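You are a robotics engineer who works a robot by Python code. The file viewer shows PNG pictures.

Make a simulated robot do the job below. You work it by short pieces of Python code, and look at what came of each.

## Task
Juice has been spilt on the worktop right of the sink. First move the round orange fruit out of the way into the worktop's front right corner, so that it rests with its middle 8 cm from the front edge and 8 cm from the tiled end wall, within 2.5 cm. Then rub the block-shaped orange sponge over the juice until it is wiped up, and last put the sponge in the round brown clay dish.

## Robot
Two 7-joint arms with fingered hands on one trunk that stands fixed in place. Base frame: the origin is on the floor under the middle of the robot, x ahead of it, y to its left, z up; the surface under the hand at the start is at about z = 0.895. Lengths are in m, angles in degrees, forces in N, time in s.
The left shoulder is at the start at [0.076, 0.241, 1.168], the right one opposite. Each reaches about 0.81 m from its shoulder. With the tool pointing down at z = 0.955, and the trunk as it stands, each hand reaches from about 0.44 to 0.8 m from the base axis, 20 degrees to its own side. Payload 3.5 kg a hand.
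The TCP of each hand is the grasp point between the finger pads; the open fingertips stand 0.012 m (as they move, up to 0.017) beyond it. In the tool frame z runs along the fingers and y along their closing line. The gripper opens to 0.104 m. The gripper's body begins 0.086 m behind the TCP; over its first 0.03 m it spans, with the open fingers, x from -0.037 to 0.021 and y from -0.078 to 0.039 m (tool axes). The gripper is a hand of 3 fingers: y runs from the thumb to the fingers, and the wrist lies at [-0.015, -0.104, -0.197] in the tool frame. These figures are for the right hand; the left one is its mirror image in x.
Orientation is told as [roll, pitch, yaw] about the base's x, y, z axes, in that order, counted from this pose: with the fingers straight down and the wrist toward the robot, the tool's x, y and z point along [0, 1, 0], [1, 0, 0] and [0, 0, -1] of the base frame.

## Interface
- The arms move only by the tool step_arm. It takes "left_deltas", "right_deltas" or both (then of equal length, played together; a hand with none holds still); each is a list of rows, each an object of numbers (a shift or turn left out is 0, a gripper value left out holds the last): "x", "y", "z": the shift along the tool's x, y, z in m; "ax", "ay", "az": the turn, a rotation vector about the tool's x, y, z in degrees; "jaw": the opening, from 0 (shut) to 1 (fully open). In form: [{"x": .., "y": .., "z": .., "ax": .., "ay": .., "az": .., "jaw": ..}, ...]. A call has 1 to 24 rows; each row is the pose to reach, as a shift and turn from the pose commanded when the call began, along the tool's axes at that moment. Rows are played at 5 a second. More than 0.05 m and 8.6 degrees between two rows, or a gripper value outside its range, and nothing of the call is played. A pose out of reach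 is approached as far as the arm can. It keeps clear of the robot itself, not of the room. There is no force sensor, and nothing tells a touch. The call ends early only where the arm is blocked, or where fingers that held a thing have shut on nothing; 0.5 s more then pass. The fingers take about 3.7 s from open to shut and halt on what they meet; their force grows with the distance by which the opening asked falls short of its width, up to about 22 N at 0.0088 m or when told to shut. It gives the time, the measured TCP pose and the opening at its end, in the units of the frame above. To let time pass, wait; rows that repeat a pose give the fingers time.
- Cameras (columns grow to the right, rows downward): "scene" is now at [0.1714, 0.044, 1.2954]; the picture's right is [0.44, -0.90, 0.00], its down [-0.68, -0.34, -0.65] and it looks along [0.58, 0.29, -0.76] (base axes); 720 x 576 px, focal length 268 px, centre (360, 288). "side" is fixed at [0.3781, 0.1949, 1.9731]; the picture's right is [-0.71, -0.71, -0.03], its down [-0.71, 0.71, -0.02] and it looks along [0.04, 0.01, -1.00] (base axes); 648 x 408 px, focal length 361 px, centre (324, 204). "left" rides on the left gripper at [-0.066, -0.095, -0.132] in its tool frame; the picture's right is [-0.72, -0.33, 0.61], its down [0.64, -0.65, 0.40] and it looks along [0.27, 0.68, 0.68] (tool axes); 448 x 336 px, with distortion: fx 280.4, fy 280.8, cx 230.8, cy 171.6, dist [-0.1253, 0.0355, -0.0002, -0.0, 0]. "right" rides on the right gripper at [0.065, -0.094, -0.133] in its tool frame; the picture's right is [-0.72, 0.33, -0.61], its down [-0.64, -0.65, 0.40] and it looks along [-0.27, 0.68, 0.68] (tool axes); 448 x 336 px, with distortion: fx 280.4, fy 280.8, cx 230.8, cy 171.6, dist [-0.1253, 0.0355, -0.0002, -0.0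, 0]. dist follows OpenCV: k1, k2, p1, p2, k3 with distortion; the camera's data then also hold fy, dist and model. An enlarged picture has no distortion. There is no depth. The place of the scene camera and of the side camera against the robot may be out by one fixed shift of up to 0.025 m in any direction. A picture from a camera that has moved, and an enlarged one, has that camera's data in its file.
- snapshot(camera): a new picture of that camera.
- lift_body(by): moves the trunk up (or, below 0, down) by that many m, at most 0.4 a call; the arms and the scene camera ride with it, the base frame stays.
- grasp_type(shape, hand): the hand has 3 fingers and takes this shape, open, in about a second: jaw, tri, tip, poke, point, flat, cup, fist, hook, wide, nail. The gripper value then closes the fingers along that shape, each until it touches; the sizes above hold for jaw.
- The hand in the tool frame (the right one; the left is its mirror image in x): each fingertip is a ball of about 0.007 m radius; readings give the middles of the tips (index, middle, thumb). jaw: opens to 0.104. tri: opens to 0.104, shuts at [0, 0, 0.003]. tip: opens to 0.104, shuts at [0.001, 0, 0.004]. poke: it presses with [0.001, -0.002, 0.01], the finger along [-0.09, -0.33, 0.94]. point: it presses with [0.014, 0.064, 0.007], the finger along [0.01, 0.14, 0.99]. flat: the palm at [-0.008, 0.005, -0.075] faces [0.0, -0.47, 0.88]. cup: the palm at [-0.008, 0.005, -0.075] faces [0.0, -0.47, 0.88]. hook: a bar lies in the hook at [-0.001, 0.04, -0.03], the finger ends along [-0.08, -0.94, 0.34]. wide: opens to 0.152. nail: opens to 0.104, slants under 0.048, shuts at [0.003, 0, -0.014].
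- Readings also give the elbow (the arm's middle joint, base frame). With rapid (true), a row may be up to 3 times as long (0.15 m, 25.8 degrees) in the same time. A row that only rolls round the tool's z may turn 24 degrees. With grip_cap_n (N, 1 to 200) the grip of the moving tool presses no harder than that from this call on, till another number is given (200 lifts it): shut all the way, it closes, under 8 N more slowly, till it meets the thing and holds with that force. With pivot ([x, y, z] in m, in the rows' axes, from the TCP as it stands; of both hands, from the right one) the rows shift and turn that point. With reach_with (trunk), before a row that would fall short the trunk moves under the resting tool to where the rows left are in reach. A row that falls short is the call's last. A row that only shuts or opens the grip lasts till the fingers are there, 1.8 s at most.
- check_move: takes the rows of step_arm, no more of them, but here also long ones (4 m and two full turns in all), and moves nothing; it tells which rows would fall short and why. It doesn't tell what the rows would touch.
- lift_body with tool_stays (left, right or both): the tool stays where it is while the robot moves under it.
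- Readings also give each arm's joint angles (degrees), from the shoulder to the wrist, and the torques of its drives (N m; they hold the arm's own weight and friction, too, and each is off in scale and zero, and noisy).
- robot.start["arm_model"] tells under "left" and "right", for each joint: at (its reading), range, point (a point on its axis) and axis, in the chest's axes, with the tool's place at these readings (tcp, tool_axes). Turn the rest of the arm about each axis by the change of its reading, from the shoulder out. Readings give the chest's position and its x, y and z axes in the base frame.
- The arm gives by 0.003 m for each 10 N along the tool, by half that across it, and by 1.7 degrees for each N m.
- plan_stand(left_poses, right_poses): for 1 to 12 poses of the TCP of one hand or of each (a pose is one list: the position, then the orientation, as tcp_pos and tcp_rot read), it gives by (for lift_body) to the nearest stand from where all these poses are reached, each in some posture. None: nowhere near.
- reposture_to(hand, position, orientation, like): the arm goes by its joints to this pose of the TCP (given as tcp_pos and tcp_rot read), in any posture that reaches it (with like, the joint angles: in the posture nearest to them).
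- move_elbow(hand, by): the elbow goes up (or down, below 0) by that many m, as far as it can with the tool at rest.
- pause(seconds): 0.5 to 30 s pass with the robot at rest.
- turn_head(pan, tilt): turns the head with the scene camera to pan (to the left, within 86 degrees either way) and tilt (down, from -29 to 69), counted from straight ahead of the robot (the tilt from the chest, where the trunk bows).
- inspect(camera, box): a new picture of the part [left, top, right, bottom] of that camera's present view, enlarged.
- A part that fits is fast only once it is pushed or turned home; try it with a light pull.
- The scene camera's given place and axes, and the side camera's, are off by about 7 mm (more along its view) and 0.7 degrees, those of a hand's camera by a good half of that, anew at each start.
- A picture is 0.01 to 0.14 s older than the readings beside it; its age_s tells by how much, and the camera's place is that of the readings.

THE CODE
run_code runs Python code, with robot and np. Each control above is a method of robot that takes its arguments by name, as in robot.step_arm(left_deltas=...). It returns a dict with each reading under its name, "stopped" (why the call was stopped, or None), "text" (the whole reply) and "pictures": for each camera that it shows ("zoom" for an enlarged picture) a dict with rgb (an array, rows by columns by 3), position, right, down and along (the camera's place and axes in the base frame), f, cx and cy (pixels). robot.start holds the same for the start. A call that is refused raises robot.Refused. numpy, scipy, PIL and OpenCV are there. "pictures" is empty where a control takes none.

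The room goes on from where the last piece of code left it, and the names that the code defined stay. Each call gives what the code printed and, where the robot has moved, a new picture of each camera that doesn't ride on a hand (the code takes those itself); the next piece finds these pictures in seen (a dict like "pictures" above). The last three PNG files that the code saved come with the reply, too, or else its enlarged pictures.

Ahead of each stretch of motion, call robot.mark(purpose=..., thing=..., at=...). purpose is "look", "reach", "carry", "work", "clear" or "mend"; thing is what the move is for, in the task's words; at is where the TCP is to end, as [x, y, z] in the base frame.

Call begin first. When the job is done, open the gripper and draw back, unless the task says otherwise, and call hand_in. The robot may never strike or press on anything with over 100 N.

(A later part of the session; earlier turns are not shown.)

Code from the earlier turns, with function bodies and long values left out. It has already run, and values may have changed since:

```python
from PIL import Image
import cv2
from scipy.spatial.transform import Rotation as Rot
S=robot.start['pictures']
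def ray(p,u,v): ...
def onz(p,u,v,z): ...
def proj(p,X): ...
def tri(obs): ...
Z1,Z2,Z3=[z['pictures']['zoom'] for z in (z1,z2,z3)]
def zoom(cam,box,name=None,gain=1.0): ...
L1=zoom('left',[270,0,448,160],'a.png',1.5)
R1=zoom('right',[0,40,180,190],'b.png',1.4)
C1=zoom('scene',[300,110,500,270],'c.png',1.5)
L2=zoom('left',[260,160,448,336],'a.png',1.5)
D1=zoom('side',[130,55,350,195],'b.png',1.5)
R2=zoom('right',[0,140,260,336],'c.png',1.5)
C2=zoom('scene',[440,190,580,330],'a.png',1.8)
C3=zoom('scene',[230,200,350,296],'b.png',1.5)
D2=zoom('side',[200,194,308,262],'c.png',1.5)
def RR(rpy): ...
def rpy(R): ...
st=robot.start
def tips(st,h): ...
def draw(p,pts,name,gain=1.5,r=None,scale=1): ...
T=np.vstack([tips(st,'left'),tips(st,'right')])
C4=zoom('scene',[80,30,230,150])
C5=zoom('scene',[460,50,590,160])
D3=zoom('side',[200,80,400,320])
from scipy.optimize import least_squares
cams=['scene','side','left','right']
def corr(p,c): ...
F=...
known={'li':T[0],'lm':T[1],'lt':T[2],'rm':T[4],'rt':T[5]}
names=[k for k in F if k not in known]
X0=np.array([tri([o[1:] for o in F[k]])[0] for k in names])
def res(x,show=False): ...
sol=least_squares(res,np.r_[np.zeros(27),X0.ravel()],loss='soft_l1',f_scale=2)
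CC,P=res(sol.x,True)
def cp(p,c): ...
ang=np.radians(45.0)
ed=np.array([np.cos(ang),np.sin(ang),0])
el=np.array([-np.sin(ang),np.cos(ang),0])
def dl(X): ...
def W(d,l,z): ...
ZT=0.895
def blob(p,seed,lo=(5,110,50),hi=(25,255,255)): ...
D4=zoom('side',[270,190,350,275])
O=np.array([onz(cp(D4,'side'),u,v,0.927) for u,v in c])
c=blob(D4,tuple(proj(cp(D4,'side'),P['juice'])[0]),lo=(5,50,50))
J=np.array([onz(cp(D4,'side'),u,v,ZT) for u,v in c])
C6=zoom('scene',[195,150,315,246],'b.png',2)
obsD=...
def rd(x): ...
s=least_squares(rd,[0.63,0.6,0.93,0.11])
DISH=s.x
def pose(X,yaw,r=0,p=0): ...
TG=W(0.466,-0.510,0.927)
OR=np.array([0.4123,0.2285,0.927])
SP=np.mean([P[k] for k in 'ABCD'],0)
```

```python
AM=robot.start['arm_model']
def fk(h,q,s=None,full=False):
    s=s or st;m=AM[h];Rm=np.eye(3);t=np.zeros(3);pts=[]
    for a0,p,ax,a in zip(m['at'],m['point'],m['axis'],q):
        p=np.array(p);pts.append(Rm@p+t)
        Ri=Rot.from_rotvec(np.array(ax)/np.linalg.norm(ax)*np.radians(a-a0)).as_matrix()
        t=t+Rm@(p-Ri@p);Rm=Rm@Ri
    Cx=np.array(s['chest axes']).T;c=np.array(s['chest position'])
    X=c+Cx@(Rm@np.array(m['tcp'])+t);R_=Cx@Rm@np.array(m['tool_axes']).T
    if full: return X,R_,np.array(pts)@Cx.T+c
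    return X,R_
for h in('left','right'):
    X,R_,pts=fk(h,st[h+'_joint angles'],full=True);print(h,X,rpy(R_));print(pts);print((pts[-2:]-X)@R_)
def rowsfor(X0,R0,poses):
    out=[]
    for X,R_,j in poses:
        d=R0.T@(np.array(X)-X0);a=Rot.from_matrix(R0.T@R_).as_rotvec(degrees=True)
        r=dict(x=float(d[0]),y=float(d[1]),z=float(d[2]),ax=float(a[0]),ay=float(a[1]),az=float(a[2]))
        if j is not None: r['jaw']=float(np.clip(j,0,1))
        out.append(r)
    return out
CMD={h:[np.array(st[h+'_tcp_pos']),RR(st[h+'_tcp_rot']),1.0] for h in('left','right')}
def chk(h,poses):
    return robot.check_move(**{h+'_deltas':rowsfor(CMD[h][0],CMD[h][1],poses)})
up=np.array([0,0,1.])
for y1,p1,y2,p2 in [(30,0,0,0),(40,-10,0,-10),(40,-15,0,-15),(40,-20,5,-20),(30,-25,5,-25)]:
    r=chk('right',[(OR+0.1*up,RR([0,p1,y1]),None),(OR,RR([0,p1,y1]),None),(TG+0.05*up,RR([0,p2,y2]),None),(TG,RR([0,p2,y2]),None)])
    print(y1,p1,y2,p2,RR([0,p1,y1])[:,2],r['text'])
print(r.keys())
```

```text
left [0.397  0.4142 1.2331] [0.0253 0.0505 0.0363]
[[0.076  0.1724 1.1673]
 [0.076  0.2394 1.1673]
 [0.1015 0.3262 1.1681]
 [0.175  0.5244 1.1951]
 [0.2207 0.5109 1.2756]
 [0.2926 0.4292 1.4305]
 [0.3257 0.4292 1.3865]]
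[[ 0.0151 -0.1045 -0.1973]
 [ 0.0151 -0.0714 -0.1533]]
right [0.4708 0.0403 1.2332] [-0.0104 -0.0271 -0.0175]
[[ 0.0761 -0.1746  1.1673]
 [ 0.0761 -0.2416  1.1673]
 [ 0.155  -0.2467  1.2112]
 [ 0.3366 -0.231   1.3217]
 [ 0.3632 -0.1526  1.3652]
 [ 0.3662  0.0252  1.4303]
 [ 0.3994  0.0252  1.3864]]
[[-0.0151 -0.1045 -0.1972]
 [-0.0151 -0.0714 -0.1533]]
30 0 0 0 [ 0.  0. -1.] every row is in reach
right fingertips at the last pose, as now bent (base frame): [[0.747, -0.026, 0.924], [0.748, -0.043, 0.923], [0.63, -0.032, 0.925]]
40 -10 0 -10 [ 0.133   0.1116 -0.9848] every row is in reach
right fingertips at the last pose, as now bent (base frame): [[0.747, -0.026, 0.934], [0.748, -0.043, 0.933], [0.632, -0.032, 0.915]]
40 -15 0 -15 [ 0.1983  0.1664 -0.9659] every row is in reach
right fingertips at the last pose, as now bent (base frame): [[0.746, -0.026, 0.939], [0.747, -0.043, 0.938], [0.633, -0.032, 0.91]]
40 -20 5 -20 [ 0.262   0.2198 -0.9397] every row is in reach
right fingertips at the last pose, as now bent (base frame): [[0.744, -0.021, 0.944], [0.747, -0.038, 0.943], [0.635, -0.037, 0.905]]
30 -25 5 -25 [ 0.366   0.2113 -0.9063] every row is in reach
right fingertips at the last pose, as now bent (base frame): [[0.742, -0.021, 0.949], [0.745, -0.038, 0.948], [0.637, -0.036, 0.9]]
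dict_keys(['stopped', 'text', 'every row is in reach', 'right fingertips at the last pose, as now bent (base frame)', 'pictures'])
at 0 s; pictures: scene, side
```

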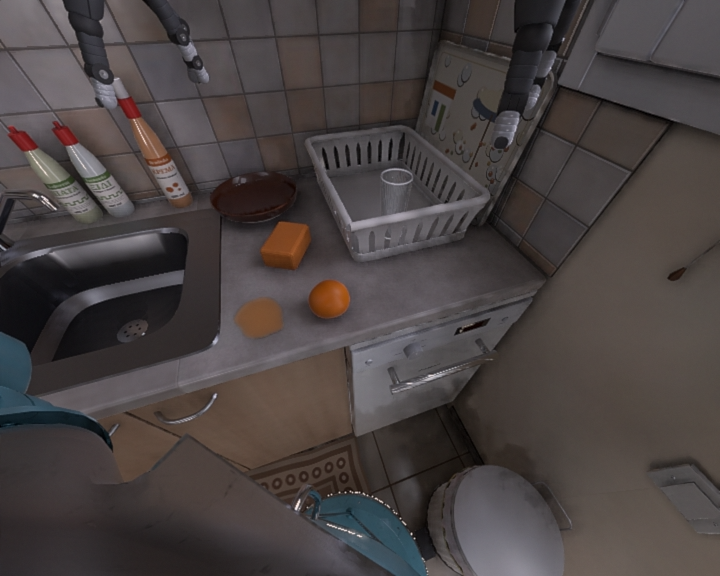

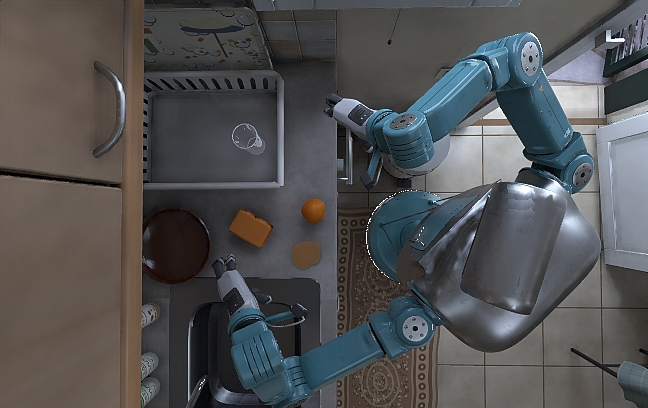

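```python
SPg=np.array([SP[0],SP[1],0.925]);JC=np.array([0.337,0.3375,0.925]);DC=np.array([DISH[0],DISH[1],0.94])
def short(r): return r['text'].split('\nleft fingertips')[0].split('\nright fingertips')[0]
for yaw in (-75,15):
    base=[(SPg+0.1*up,RR([0,0,yaw]),None),(SPg,RR([0,0,yaw]),None)]
    print('sponge',yaw,short(chk('left',base)))
    for y2 in (-90,-75,-60,-45,-30,0,15):
        print('  juice',y2,short(chk('left',base+[(JC+dd,RR([0,0,y2]),None) for dd in (0.03*up,0.05*ed,-0.04*ed,0.03*el,-0.04*el)])))
    for y3 in (-15,0,15,30,45):
      for dd in (0,0.025):
        print('  dish',y3,dd,short(chk('left',base+[(DC-dd*ed+0.06*up,RR([0,0,y3]),None),(DC-dd*ed,RR([0,0,y3]),None)])))
for y1 in (0,10,20):
    print(y1,short(chk('right',[(OR+0.1*up,RR([0,0,y1]),None),(OR,RR([0,0,y1]),None),(TG+0.05*up,RR([0,0,0]),None),(TG,RR([0,0,0]),None)])))
```

```text
sponge -75 every row is in reach
  juice -90 every row is in reach
  juice -75 every row is in reach
  juice -60 every row is in reach
  juice -45 every row is in reach
  juice -30 left hand would fall short: row 5 (row 5: joint 4 at its end (1 is at the shoulder); short by 0.029 m and 0.0 degrees; another posture of the arm reaches the last pose; with reach_with the robot looks for a place from which the rows are in reach)
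  juice 0 left hand would fall short: row 3, 4, 5, 6, 7 (row 3: joint 4 at its end (1 is at the shoulder); short by 0.027 m and 11.0 degrees; the last pose is in reach with the trunk moved by 0.05 m; with reach_with the robot looks for a place from which the rows are in reach)
  juice 15 left hand would fall short: row 3, 4, 5, 6, 7 (row 3: joint 4 at its end (1 is at the shoulder); short by 0.039 m and 18.0 degrees; the last pose is in reach with the trunk moved by 0.1 m; with reach_with the robot looks for a place from which the rows are in reach)
  dish -15 0 left hand would fall short: row 3, 4 (row 3: the arm is stretched; short by 0.042 m and 10.0 degrees; the last pose is in reach with the trunk moved by -0.1 m; with reach_with the robot looks for a place from which the rows are in reach)
  dish -15 0.025 every row is in reach
  dish 0 0 every row is in reach
  dish 0 0.025 every row is in reach
  dish 15 0 every row is in reach
  dish 15 0.025 every row is in reach
  dish 30 0 every row is in reach
  dish 30 0.025 every row is in reach
  dish 45 0 every row is in reach
  dish 45 0.025 every row is in reach
sponge 15 every row is in reach
  juice -90 every row is in reach
  juice -75 every row is in reach
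  juice -60 every row is in reach
  juice -45 every row is in reach
  juice -30 left hand would fall short: row 5 (row 5: joint 4 at its end (1 is at the shoulder); short by 0.031 m and 0.0 degrees; another posture of the arm reaches the last pose; with reach_with the robot looks for a place from which the rows are in reach)
  juice 0 left hand would fall short: row 3, 4, 5, 6, 7 (row 3: joint 4 at its end (1 is at the shoulder); short by 0.047 m and 4.0 degrees; the last pose is in reach with the trunk moved by 0.05 m; with reach_with the robot looks for a place from which the rows are in reach)
  juice 15 left hand would fall short: row 3, 4, 5, 6, 7 (row 3: joint 4 at its end (1 is at the shoulder); short by 0.057 m and 0.0 degrees; the last pose is in reach with the trunk moved by 0.1 m; with reach_with the robot looks for a place from which the rows are in reach)
  dish -15 0 left hand would fall short: row 3, 4 (row 3: the arm is stretched; short by 0.02 m and 2.0 degrees; the last pose is in reach with the trunk moved by -0.1 m; with reach_with the robot looks for a place from which the rows are in reach)
  dish -15 0.025 every row is in reach
  dish 0 0 every row is in reach
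  dish 0 0.025 every row is in reach
  dish 15 0 every row is in reach
  dish 15 0.025 every row is in reach
  dish 30 0 every row is in reach
  dish 30 0.025 every row is in reach
  dish 45 0 every row is in reach
  dish 45 0.025 every row is in reach
0 right hand would fall short: row 1, 2 (row 1: joint 2 at its end (1 is at the shoulder); short by 0.042 m and 0.0 degrees; another posture of the arm reaches the last pose; with reach_with the robot looks for a place from which the rows are in reach)
10 right hand would fall short: row 1, 2 (row 1: joint 2 at its end (1 is at the shoulder); short by 0.014 m and 0.0 degrees; another posture of the arm reaches the last pose; with reach_with the robot looks for a place from which the rows are in reach)
20 every row is in reach
at 0 s; pictures: scene, side
```

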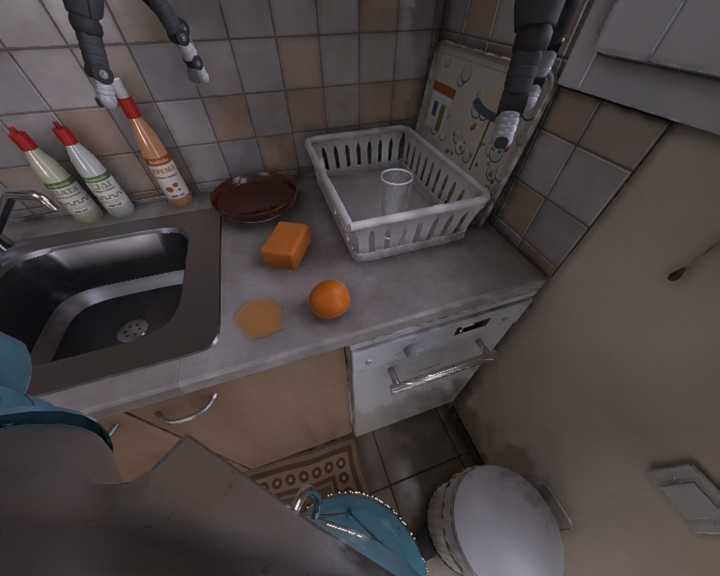

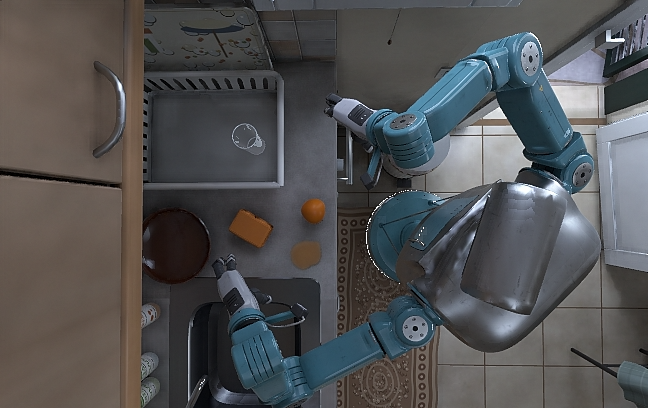

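```python
from scipy.spatial.transform import Slerp
from math import comb
def bez(ctrl,s):
    n=len(ctrl)-1;return sum(comb(n,i)*s**i*(1-s)**(n-i)*np.array(c) for i,c in enumerate(ctrl))
def path(h,ctrl,R1,n,j1=None,rs=(0,1),js=(0,1)):
    X0,R0,j0=CMD[h];ctrl=[X0]+list(ctrl)
    ss=np.linspace(0,1,400);pts=np.array([bez(ctrl,s) for s in ss]);L=np.r_[0,np.cumsum(np.linalg.norm(np.diff(pts,axis=0),axis=1))];L/=L[-1]
    sl=Slerp([0,1],Rot.from_matrix([R0,R1]));out=[]
    for i in range(1,n+1):
        t=i/n;e=0.35*t+0.65*(0.5-0.5*np.cos(np.pi*t))
        X=bez(ctrl,np.interp(e,L,ss));a=np.clip((e-rs[0])/(rs[1]-rs[0]),0,1);b=np.clip((t-js[0])/(js[1]-js[0]),0,1)
        out.append((X,sl(a).as_matrix(),None if j1 is None else j0+(j1-j0)*b))
    return out
def steps(h,poses):
    pp=[CMD[h]]+list(poses)
    return max(np.linalg.norm(a[0]-b[0]) for a,b in zip(pp,pp[1:])),max(np.degrees(Rot.from_matrix(a[1].T@b[1]).magnitude()) for a,b in zip(pp,pp[1:]))
def go(left=None,right=None,**kw):
    global st
    a={}
    for h,p in(('left',left),('right',right)):
        if p: a[h+'_deltas']=rowsfor(CMD[h][0],CMD[h][1],p)
    st=robot.step_arm(**a,**kw)
    for h,p in(('left',left),('right',right)):
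        if p:
            js=[q[2] for q in p if q[2] is not None]
            CMD[h]=[np.array(p[-1][0]),p[-1][1],js[-1] if js else CMD[h][2]]
            print(h,'cmd',CMD[h][0],rpy(CMD[h][1]))
    print('stopped:',st['stopped']);print(st['text'])
    return st
def snap(cam):
    return robot.snapshot(camera=cam)['pictures'][cam]
Rp=RR([0,0,40]);OG=OR-0.001*el
p=path('right',[OG+0.22*up-0.02*ed,OG+0.075*up],Rp,13,rs=(0,0.85))
print(steps('right',p),short(chk('right',p)))
robot.mark(purpose='reach',thing='round orange fruit',at=[float(a) for a in OG])
go(right=p)
h1=snap('right');draw(cp(h1,'right'),[OR],'a.png',gain=1.3,r=0.035,scale=2)
```

```text
(np.float64(0.033604586728466675), np.float64(4.9539726630134995)) every row is in reach
right cmd [0.413  0.2278 1.002 ] [ 0.  0. 40.]
stopped: None
time: 3.1
left_tcp_pos: [0.3963, 0.4153, 1.2337]
left_tcp_rot: [0.0, 0.0, -0.1]
left_grip_width: 0.1037
left_shape: jaw
left_fingertips: [[-0.0058, 0.0575, 0.0029], [0.011, 0.0591, 0.0037], [-0.0001, -0.0594, 0.0015]]
left_joint angles: [101.2, 73.7, -32.7, 107.4, 87.7, -115.1, 28.5]
left_joint torques: [6.68, -0.95, 3.95, -0.77, -0.25, 0.53, 0.04]
left_elbow: [0.1733, 0.5269, 1.1955]
right_tcp_pos: [0.4125, 0.2267, 1.001]
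right_tcp_rot: [-0.2, -0.1, 39.9]
right_grip_width: 0.1037
right_shape: jaw
right_fingertips: [[0.0066, 0.0579, 0.0025], [-0.0109, 0.0593, 0.0038], [0.0001, -0.0586, 0.0017]]
right_joint angles: [109.0, -15.9, -92.9, 83.3, -113.7, 68.2, -113.4]
right_joint torques: [12.01, 0.98, 5.13, 0.01, -0.41, -0.11, 0.08]
right_elbow: [0.3562, -0.1291, 1.2154]
right joints allow a turn about the tool's z of: [20.0, -40.0]
trunk travel left (down, up): [-0.265, 0.489]
chest position: [0.0563, -0.0011, 1.1705]
chest axes: [[0.9876, 0.0, -0.1571], [0.0, 1.0, 0.0], [0.1571, 0.0, 0.9876]]
head pan, tilt: [26.4, 49.7]
at 3 s; pictures: scene, side, a.png
```

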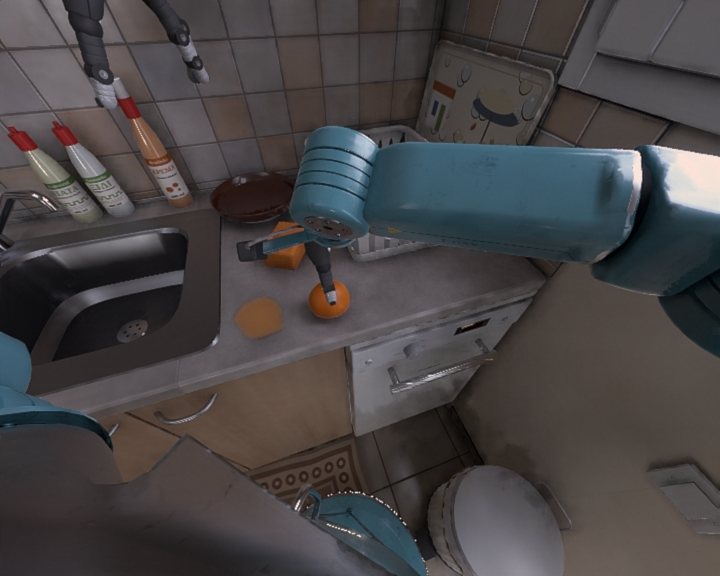

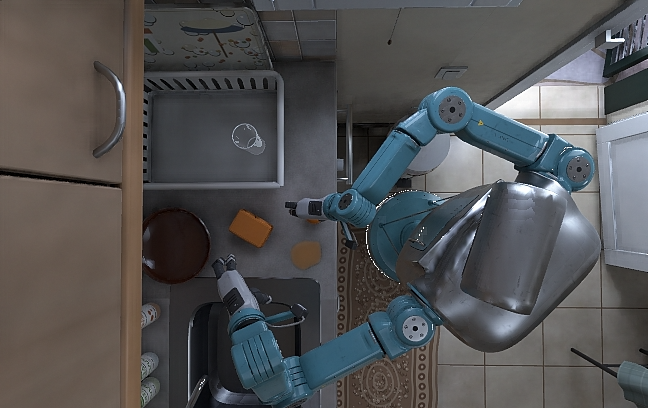

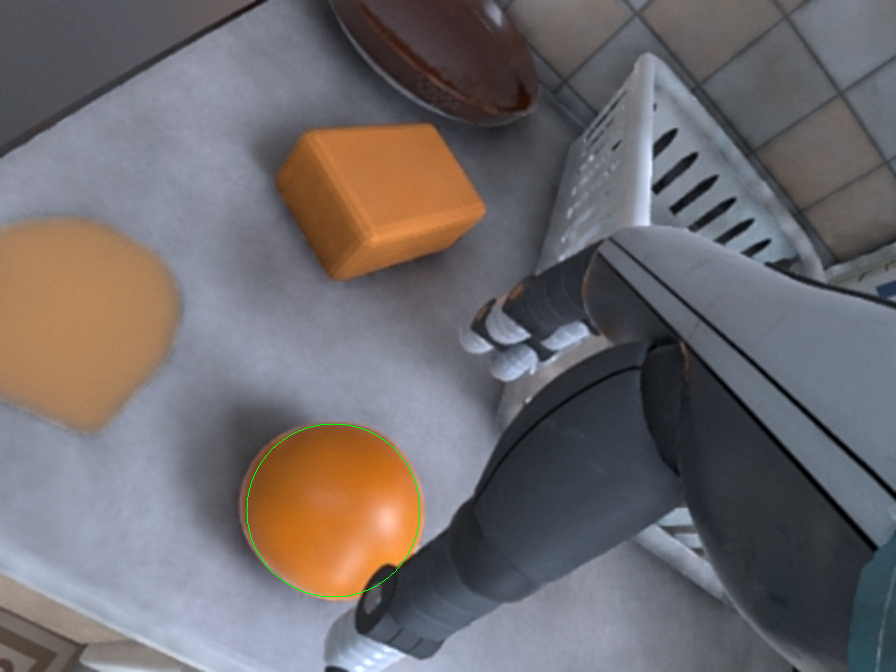

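```python
OG=np.array([0.4128,0.2295,0.929])
p=path('right',[OG],Rp,6,j1=0.88,js=(0.4,1))+[(OG,Rp,0.0)]
robot.mark(purpose='reach',thing='round orange fruit',at=[float(a) for a in OG])
go(right=p,grip_cap_n=12)
h2=snap('right');draw(cp(h2,'right'),[OR],'a.png',gain=1.3,r=0.035,scale=2)
c=zoom('scene',[260,240,400,352]);draw(cp(c,'scene'),[OR],'b.png',r=0.035)
print(tips(st,'right'))
```

```text
right cmd [0.4128 0.2295 0.929 ] [ 0.  0. 40.]
stopped: None
time: 7.0
left_tcp_pos: [0.3964, 0.4153, 1.2337]
left_tcp_rot: [0.0, 0.0, -0.1]
left_grip_width: 0.1037
left_shape: jaw
left_fingertips: [[-0.0058, 0.0575, 0.0029], [0.011, 0.0591, 0.0037], [-0.0001, -0.0594, 0.0015]]
left_joint angles: [101.3, 73.6, -32.7, 107.4, 87.7, -115.2, 28.5]
left_joint torques: [6.44, -0.3, 3.88, -0.57, -0.23, 0.52, 0.07]
left_elbow: [0.1733, 0.5269, 1.1955]
right_tcp_pos: [0.4113, 0.228, 0.9278]
right_tcp_rot: [-0.2, -0.2, 39.9]
right_grip_width: 0.0628
right_shape: jaw
right_fingertips: [[0.0061, 0.0387, 0.0041], [-0.0107, 0.0376, 0.0038], [-0.0002, -0.0378, 0.0033]]
right_joint angles: [94.7, -16.2, -94.2, 82.8, -127.6, 69.3, -113.4]
right_joint torques: [11.51, -1.26, 5.76, 0.84, -0.44, -0.16, 0.05]
right_elbow: [0.3574, -0.1299, 1.1446]
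right joints allow a turn about the tool's z of: [20.0, -40.0]
trunk travel left (down, up): [-0.265, 0.489]
chest position: [0.0564, -0.001, 1.1703]
chest axes: [[0.9876, 0.0, -0.1573], [0.0, 1.0, -0.0001], [0.1573, 0.0001, 0.9876]]
head pan, tilt: [26.4, 49.7]
[[0.4371 0.2575 0.9238]
 [0.447  0.2439 0.9242]
 [0.3824 0.2036 0.9244]]
at 7 s; pictures: scene, side, a.png, b.png
```

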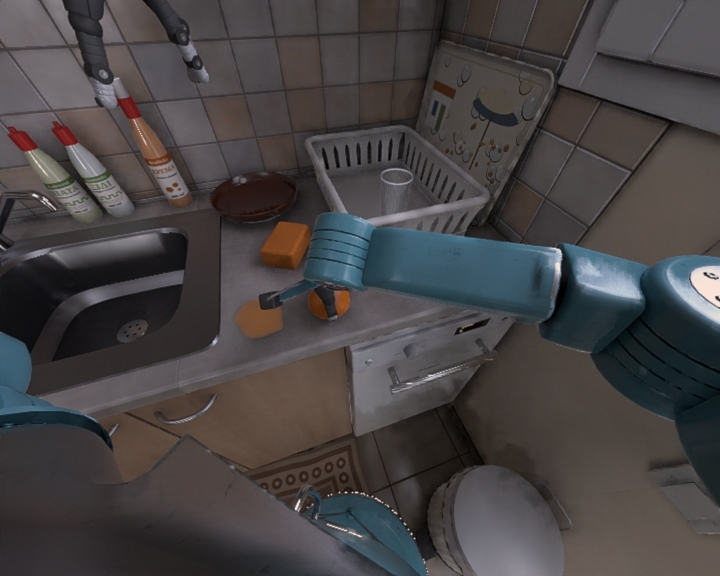

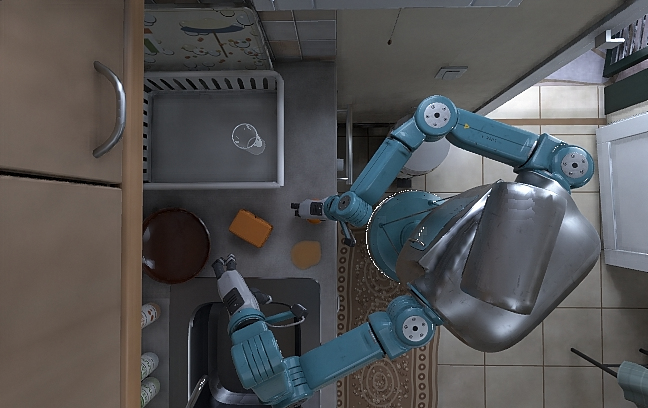

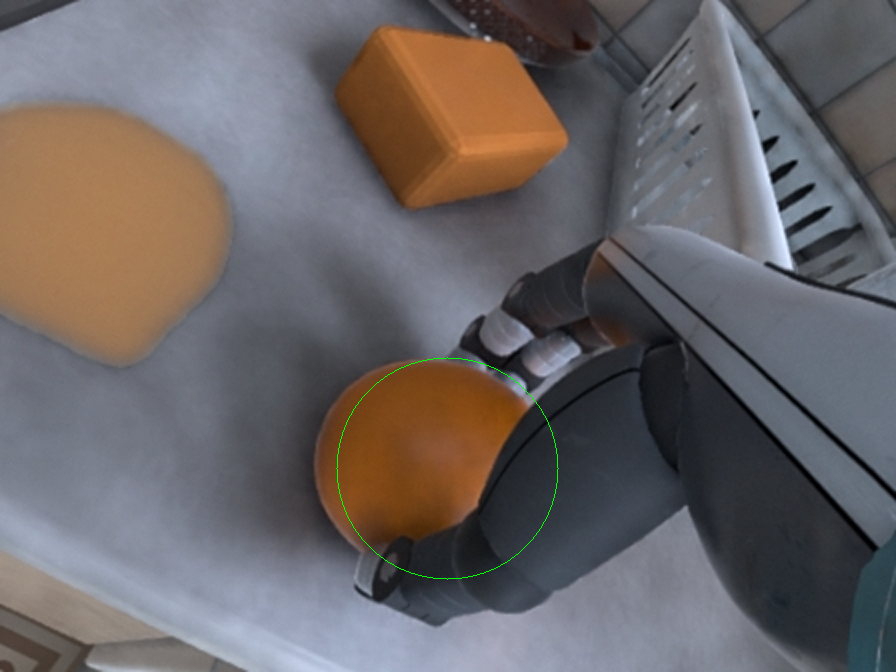

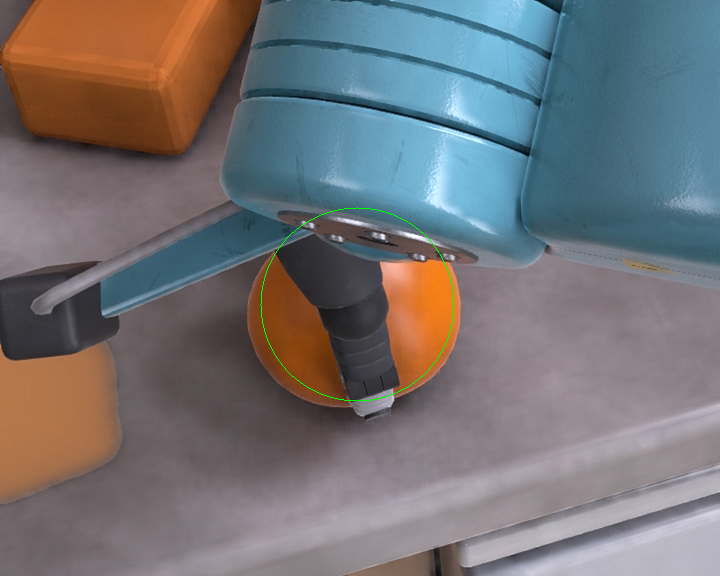

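```python
Rq=RR([0,0,10])
off=np.array([0.003,-0.001,0])
TP=W(0.466,-0.509,0.929)-Rq@off
X0=CMD['right'][0]
p=path('right',[X0+0.06*up-0.008*ed,X0+0.06*up-0.012*ed-0.05*el,TP+0.06*up-0.025*ed+0.05*el,TP+0.055*up,TP+0.012*up],Rq,19,rs=(0.1,0.85))
print(steps('right',p),short(chk('right',p)));print(np.array([dl(q[0]) for q in p]))
robot.mark(purpose='carry',thing='round orange fruit',at=[float(a) for a in TP])
go(right=p)
Xo=np.array(st['right_tcp_pos'])+RR(st['right_tcp_rot'])@(Rp.T@(OR-np.array([0.4113,0.228,0.9278])))
h3=snap('right');draw(cp(h3,'right'),[Xo],'a.png',gain=1.3,r=0.035,scale=2)
c=zoom('scene',[420,200,560,312]);draw(cp(c,'scene'),[Xo],'b.png',r=0.035)
```

```text
(np.float64(0.030801054890375306), np.float64(2.883905087543801)) every row is in reach
[[ 0.4528 -0.1303  0.9386]
 [ 0.4509 -0.1346  0.9512]
 [ 0.4489 -0.1465  0.963 ]
 [ 0.4474 -0.1651  0.9712]
 [ 0.4464 -0.1878  0.9766]
 [ 0.4458 -0.2135  0.9802]
 [ 0.4456 -0.2415  0.9826]
 [ 0.4458 -0.271   0.984 ]
 [ 0.4463 -0.3015  0.9847]
 [ 0.4472 -0.3322  0.9848]
 [ 0.4484 -0.3627  0.9842]
 [ 0.45   -0.3922  0.983 ]
 [ 0.452  -0.4201  0.9811]
 [ 0.4543 -0.4458  0.9784]
 [ 0.4568 -0.4688  0.9746]
 [ 0.4596 -0.4882  0.9692]
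 [ 0.4625 -0.503   0.9613]
 [ 0.4646 -0.5107  0.9506]
 [ 0.4651 -0.512   0.941 ]]
right cmd [ 0.6909 -0.0332  0.941 ] [ 0.  0. 10.]
stopped: None
time: 11.3
left_tcp_pos: [0.3965, 0.4152, 1.2337]
left_tcp_rot: [0.0, 0.0, -0.1]
left_grip_width: 0.1037
left_shape: jaw
left_fingertips: [[-0.0058, 0.0575, 0.0029], [0.011, 0.0591, 0.0037], [-0.0001, -0.0594, 0.0015]]
left_joint angles: [101.2, 73.7, -32.7, 107.4, 87.7, -115.1, 28.5]
left_joint torques: [6.39, -0.31, 3.91, -0.58, -0.22, 0.53, 0.06]
left_elbow: [0.1733, 0.5269, 1.1955]
right_tcp_pos: [0.6899, -0.0348, 0.9409]
right_tcp_rot: [-0.1, 0.1, 9.8]
right_grip_width: 0.0623
right_shape: jaw
right_fingertips: [[0.0059, 0.0382, 0.004], [-0.0107, 0.0376, 0.0038], [-0.0002, -0.0378, 0.0033]]
right_joint angles: [95.1, 7.4, -88.6, 54.2, -118.3, 59.9, -136.1]
right_joint torques: [17.11, -0.39, 4.9, 1.18, -0.43, -0.63, 0.07]
right_elbow: [0.3754, -0.2544, 1.1474]
right joints allow a turn about the tool's z of: [40.0, -20.0]
trunk travel left (down, up): [-0.265, 0.489]
chest position: [0.0563, -0.0011, 1.1706]
chest axes: [[0.9876, 0.0, -0.1571], [0.0, 1.0, 0.0], [0.1571, 0.0, 0.9876]]
head pan, tilt: [26.4, 49.7]
at 11 s; pictures: scene, side, a.png, b.png
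```

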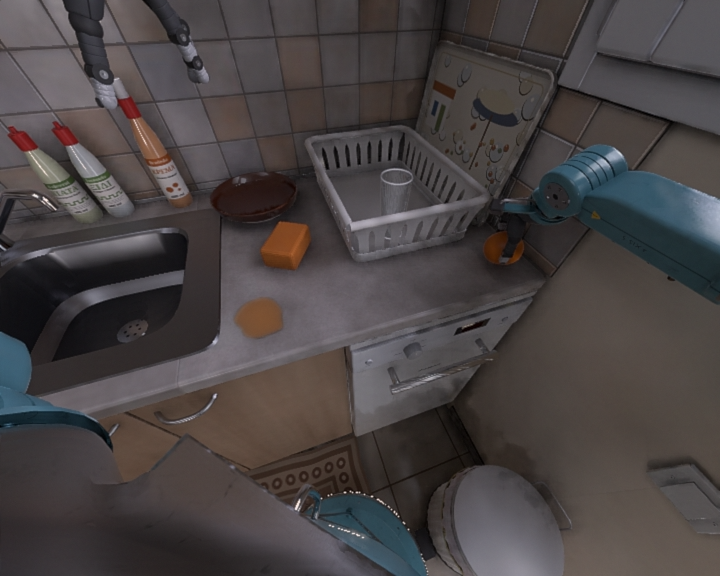

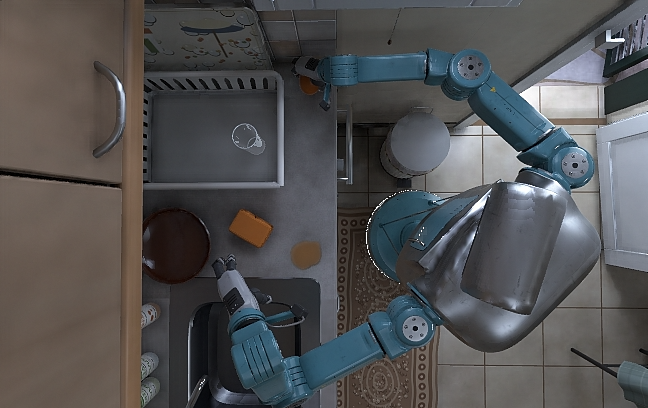

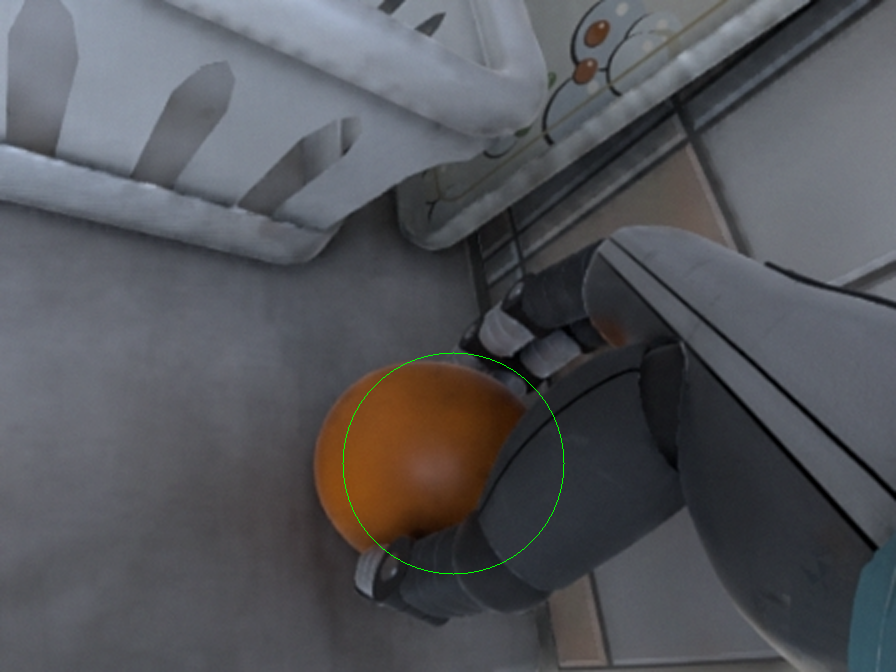

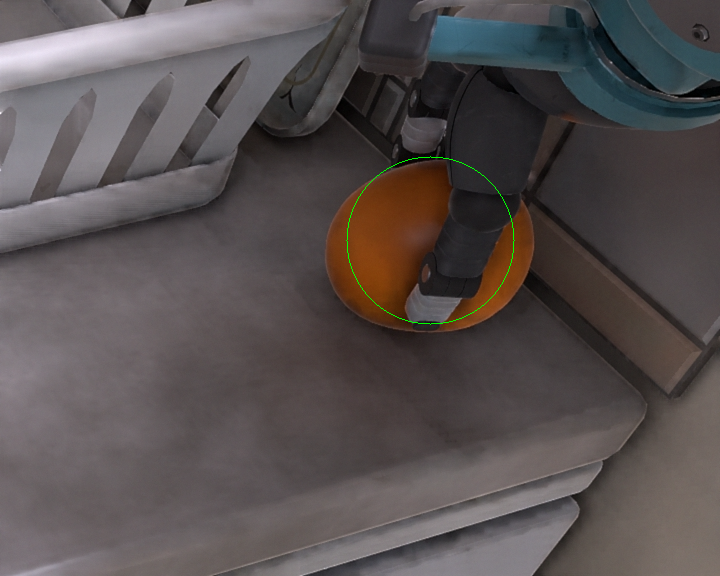

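```python
TP2=TP+np.array([0.0005,0.0005,-0.0015])
p=path('right',[TP2],Rq,4)
robot.mark(purpose='carry',thing='round orange fruit',at=[float(a) for a in TP2])
go(right=p)
robot.mark(purpose='clear',thing='round orange fruit',at=[float(a) for a in TP2])
go(right=[(TP2,Rq,0.84)])
h4=snap('right');draw(cp(h4,'right'),[TG],'a.png',gain=1.3,r=0.035,scale=2)
c=zoom('scene',[420,200,560,312]);draw(cp(c,'scene'),[TG],'b.png',r=0.035)
print(dl(tips(st,'right')))
```

```text
right cmd [ 0.6914 -0.0327  0.9275] [ 0.  0. 10.]
stopped: None
time: 12.4
left_tcp_pos: [0.3963, 0.4153, 1.2338]
left_tcp_rot: [0.0, 0.0, -0.1]
left_grip_width: 0.1037
left_shape: jaw
left_fingertips: [[-0.0058, 0.0575, 0.0029], [0.011, 0.0591, 0.0037], [-0.0001, -0.0594, 0.0015]]
left_joint angles: [101.2, 73.7, -32.7, 107.4, 87.7, -115.1, 28.5]
left_joint torques: [6.34, -0.2, 3.87, -0.51, -0.24, 0.58, 0.06]
left_elbow: [0.1733, 0.5269, 1.1955]
right_tcp_pos: [0.69, -0.0322, 0.9278]
right_tcp_rot: [-0.1, 0.0, 9.9]
right_grip_width: 0.0613
right_shape: jaw
right_fingertips: [[0.0059, 0.0382, 0.004], [-0.0107, 0.0376, 0.0038], [-0.0002, -0.0378, 0.0033]]
right_joint angles: [93.9, 6.8, -89.2, 53.1, -119.0, 58.5, -135.8]
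right_joint torques: [15.47, -0.9, 3.51, 0.21, -0.36, -0.34, -0.03]
right_elbow: [0.3789, -0.2456, 1.1401]
right joints allow a turn about the tool's z of: [40.0, -20.0]
trunk travel left (down, up): [-0.265, 0.489]
chest position: [0.0561, -0.001, 1.1706]
chest axes: [[0.9876, 0.0, -0.1568], [0.0, 1.0, -0.0001], [0.1568, 0.0001, 0.9876]]
head pan, tilt: [26.4, 49.7]
right cmd [ 0.6914 -0.0327  0.9275] [ 0.  0. 10.]
stopped: None
time: 13.6
left_tcp_pos: [0.3964, 0.4152, 1.2337]
left_tcp_rot: [0.0, 0.0, -0.1]
left_grip_width: 0.1037
left_shape: jaw
left_fingertips: [[-0.0058, 0.0575, 0.0029], [0.011, 0.0591, 0.0037], [-0.0001, -0.0594, 0.0015]]
left_joint angles: [101.2, 73.7, -32.7, 107.4, 87.8, -115.1, 28.5]
left_joint torques: [6.66, -0.6, 3.92, -0.54, -0.23, 0.5, 0.06]
left_elbow: [0.1733, 0.5269, 1.1955]
right_tcp_pos: [0.6902, -0.0327, 0.9264]
right_tcp_rot: [-0.1, 0.1, 9.8]
right_grip_width: 0.0885
right_shape: jaw
right_fingertips: [[0.0065, 0.0509, 0.0039], [-0.0106, 0.0513, 0.0039], [0.0005, -0.0517, 0.003]]
right_joint angles: [93.9, 6.8, -89.2, 53.2, -119.0, 58.5, -135.8]
right_joint torques: [15.06, 0.01, 4.18, 1.13, -0.27, -0.44, -0.01]
right_elbow: [0.3795, -0.2483, 1.1409]
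right joints allow a turn about the tool's z of: [40.0, -20.0]
trunk travel left (down, up): [-0.265, 0.489]
chest position: [0.0562, -0.0011, 1.1706]
chest axes: [[0.9876, 0.0, -0.157], [0.0, 1.0, 0.0], [0.157, 0.0, 0.9876]]
head pan, tilt: [26.4, 49.7]
[[ 0.5103 -0.5352  0.9224]
 [ 0.5007 -0.5494  0.9224]
 [ 0.423  -0.481   0.9235]]
at 14 s; pictures: scene, side, a.png, b.png
```

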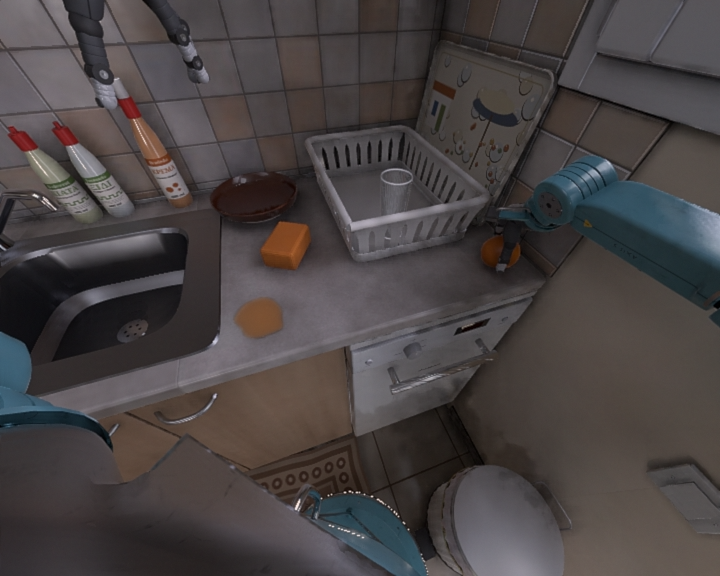

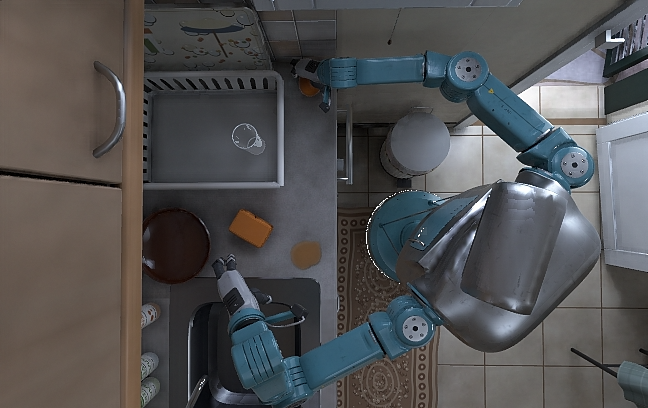

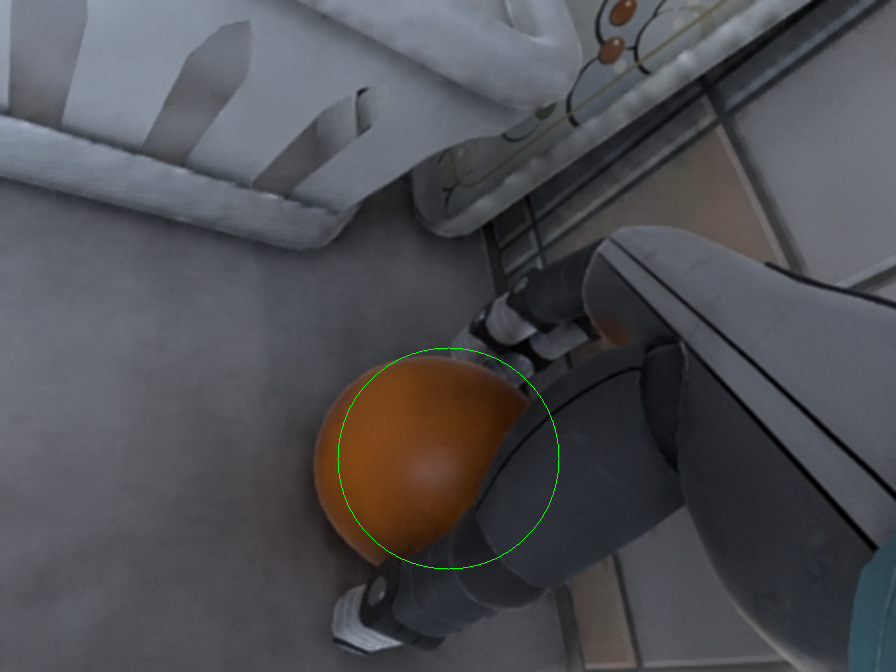

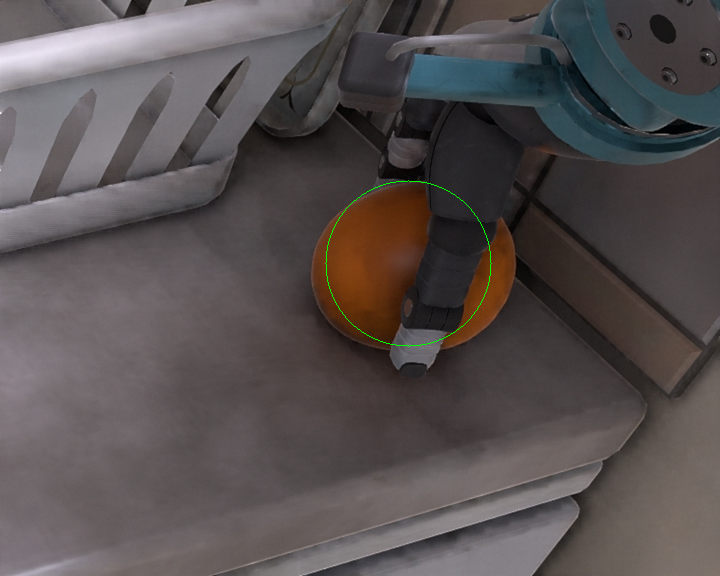

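```python
PK=np.array([0.545,0.055,1.12]);X0=CMD['right'][0]
p=path('right',[X0+0.09*up,X0+0.12*up,X0+0.17*up,PK],RR([0,0,15]),12,rs=(0.4,1))
print(steps('right',p),short(chk('right',p)));print(np.array([dl(q[0]) for q in p]))
robot.mark(purpose='clear',thing='round orange fruit',at=[float(a) for a in PK])
go(right=p)
def measure_orange(save=True):
    a=cp(zoom('scene',[440,200,570,304]),'scene');b=cp(zoom('side',[255,45,363,113]),'side');obs=[]
    for q in(a,b):
        c=blob(q,tuple(proj(q,TG)[0]),lo=(3,120,20))
        ds=np.array([ray(q,u,v)[1] for u,v in c]);w=np.linalg.norm(np.roll(ds,-1,0)-ds,axis=1);m=(ds*w[:,None]).sum(0)
        obs.append((q,*proj(q,q['position']+m)[0]))
    X,e=tri(obs);D=dl(X);print('orange',X,e,'from front edge %.4f, from wall %.4f'%(D[0]-0.386,D[1]+0.591))
    if save: draw(a,[TG],'a.png',r=.025);draw(b,[TG],'b.png',r=.025)
    return X
O1=measure_orange()
draw(cp(h2,'right'),[P[k] for k in 'ABCD']+list(J[::12]),'c.png',gain=1.3,scale=2)
```

```text
(np.float64(0.034391071730550886), np.float64(0.9440238027082275)) every row is in reach
[[ 0.4658 -0.512   0.9398]
 [ 0.4658 -0.512   0.9585]
 [ 0.4658 -0.5118  0.9832]
 [ 0.4654 -0.5105  1.0125]
 [ 0.4638 -0.5039  1.0444]
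 [ 0.459  -0.4848  1.0724]
 [ 0.4519 -0.4568  1.0911]
 [ 0.4445 -0.4272  1.1029]
 [ 0.4376 -0.3996  1.1104]
 [ 0.4317 -0.3762  1.1153]
 [ 0.4272 -0.3583  1.1183]
 [ 0.4243 -0.3465  1.12  ]]
right cmd [0.545 0.055 1.12 ] [ 0.  0. 15.]
stopped: None
time: 16.5
left_tcp_pos: [0.3965, 0.4152, 1.2337]
left_tcp_rot: [0.0, 0.0, -0.1]
left_grip_width: 0.1037
left_shape: jaw
left_fingertips: [[-0.0058, 0.0575, 0.0029], [0.011, 0.0591, 0.0037], [-0.0001, -0.0594, 0.0015]]
left_joint angles: [101.5, 73.5, -32.7, 107.2, 87.7, -115.4, 28.5]
left_joint torques: [6.29, -0.06, 3.84, -0.51, -0.24, 0.51, 0.05]
left_elbow: [0.1742, 0.5265, 1.1954]
right_tcp_pos: [0.5442, 0.0561, 1.1189]
right_tcp_rot: [-0.1, 0.3, 15.0]
right_grip_width: 0.0887
right_shape: jaw
right_fingertips: [[0.0065, 0.0509, 0.0039], [-0.0106, 0.0513, 0.0039], [0.0005, -0.0517, 0.003]]
right_joint angles: [114.1, 6.4, -80.6, 82.4, -109.0, 85.3, -118.6]
right_joint torques: [12.96, 0.26, 5.51, -0.67, -0.39, -0.23, 0.01]
right_elbow: [0.3687, -0.2474, 1.2516]
right joints allow a turn about the tool's z of: [70.0, -40.0]
trunk travel left (down, up): [-0.265, 0.489]
chest position: [0.0556, -0.0011, 1.1695]
chest axes: [[0.9874, 0.0, -0.1581], [0.0, 1.0, -0.0001], [0.1581, 0.0001, 0.9874]]
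head pan, tilt: [26.4, 49.7]
orange [ 0.6871 -0.0329  0.9275] [0.0001, 0.0001] from front edge 0.0766, from wall 0.0819
at 16 s; pictures: scene, side, a.png, b.png, c.png
```

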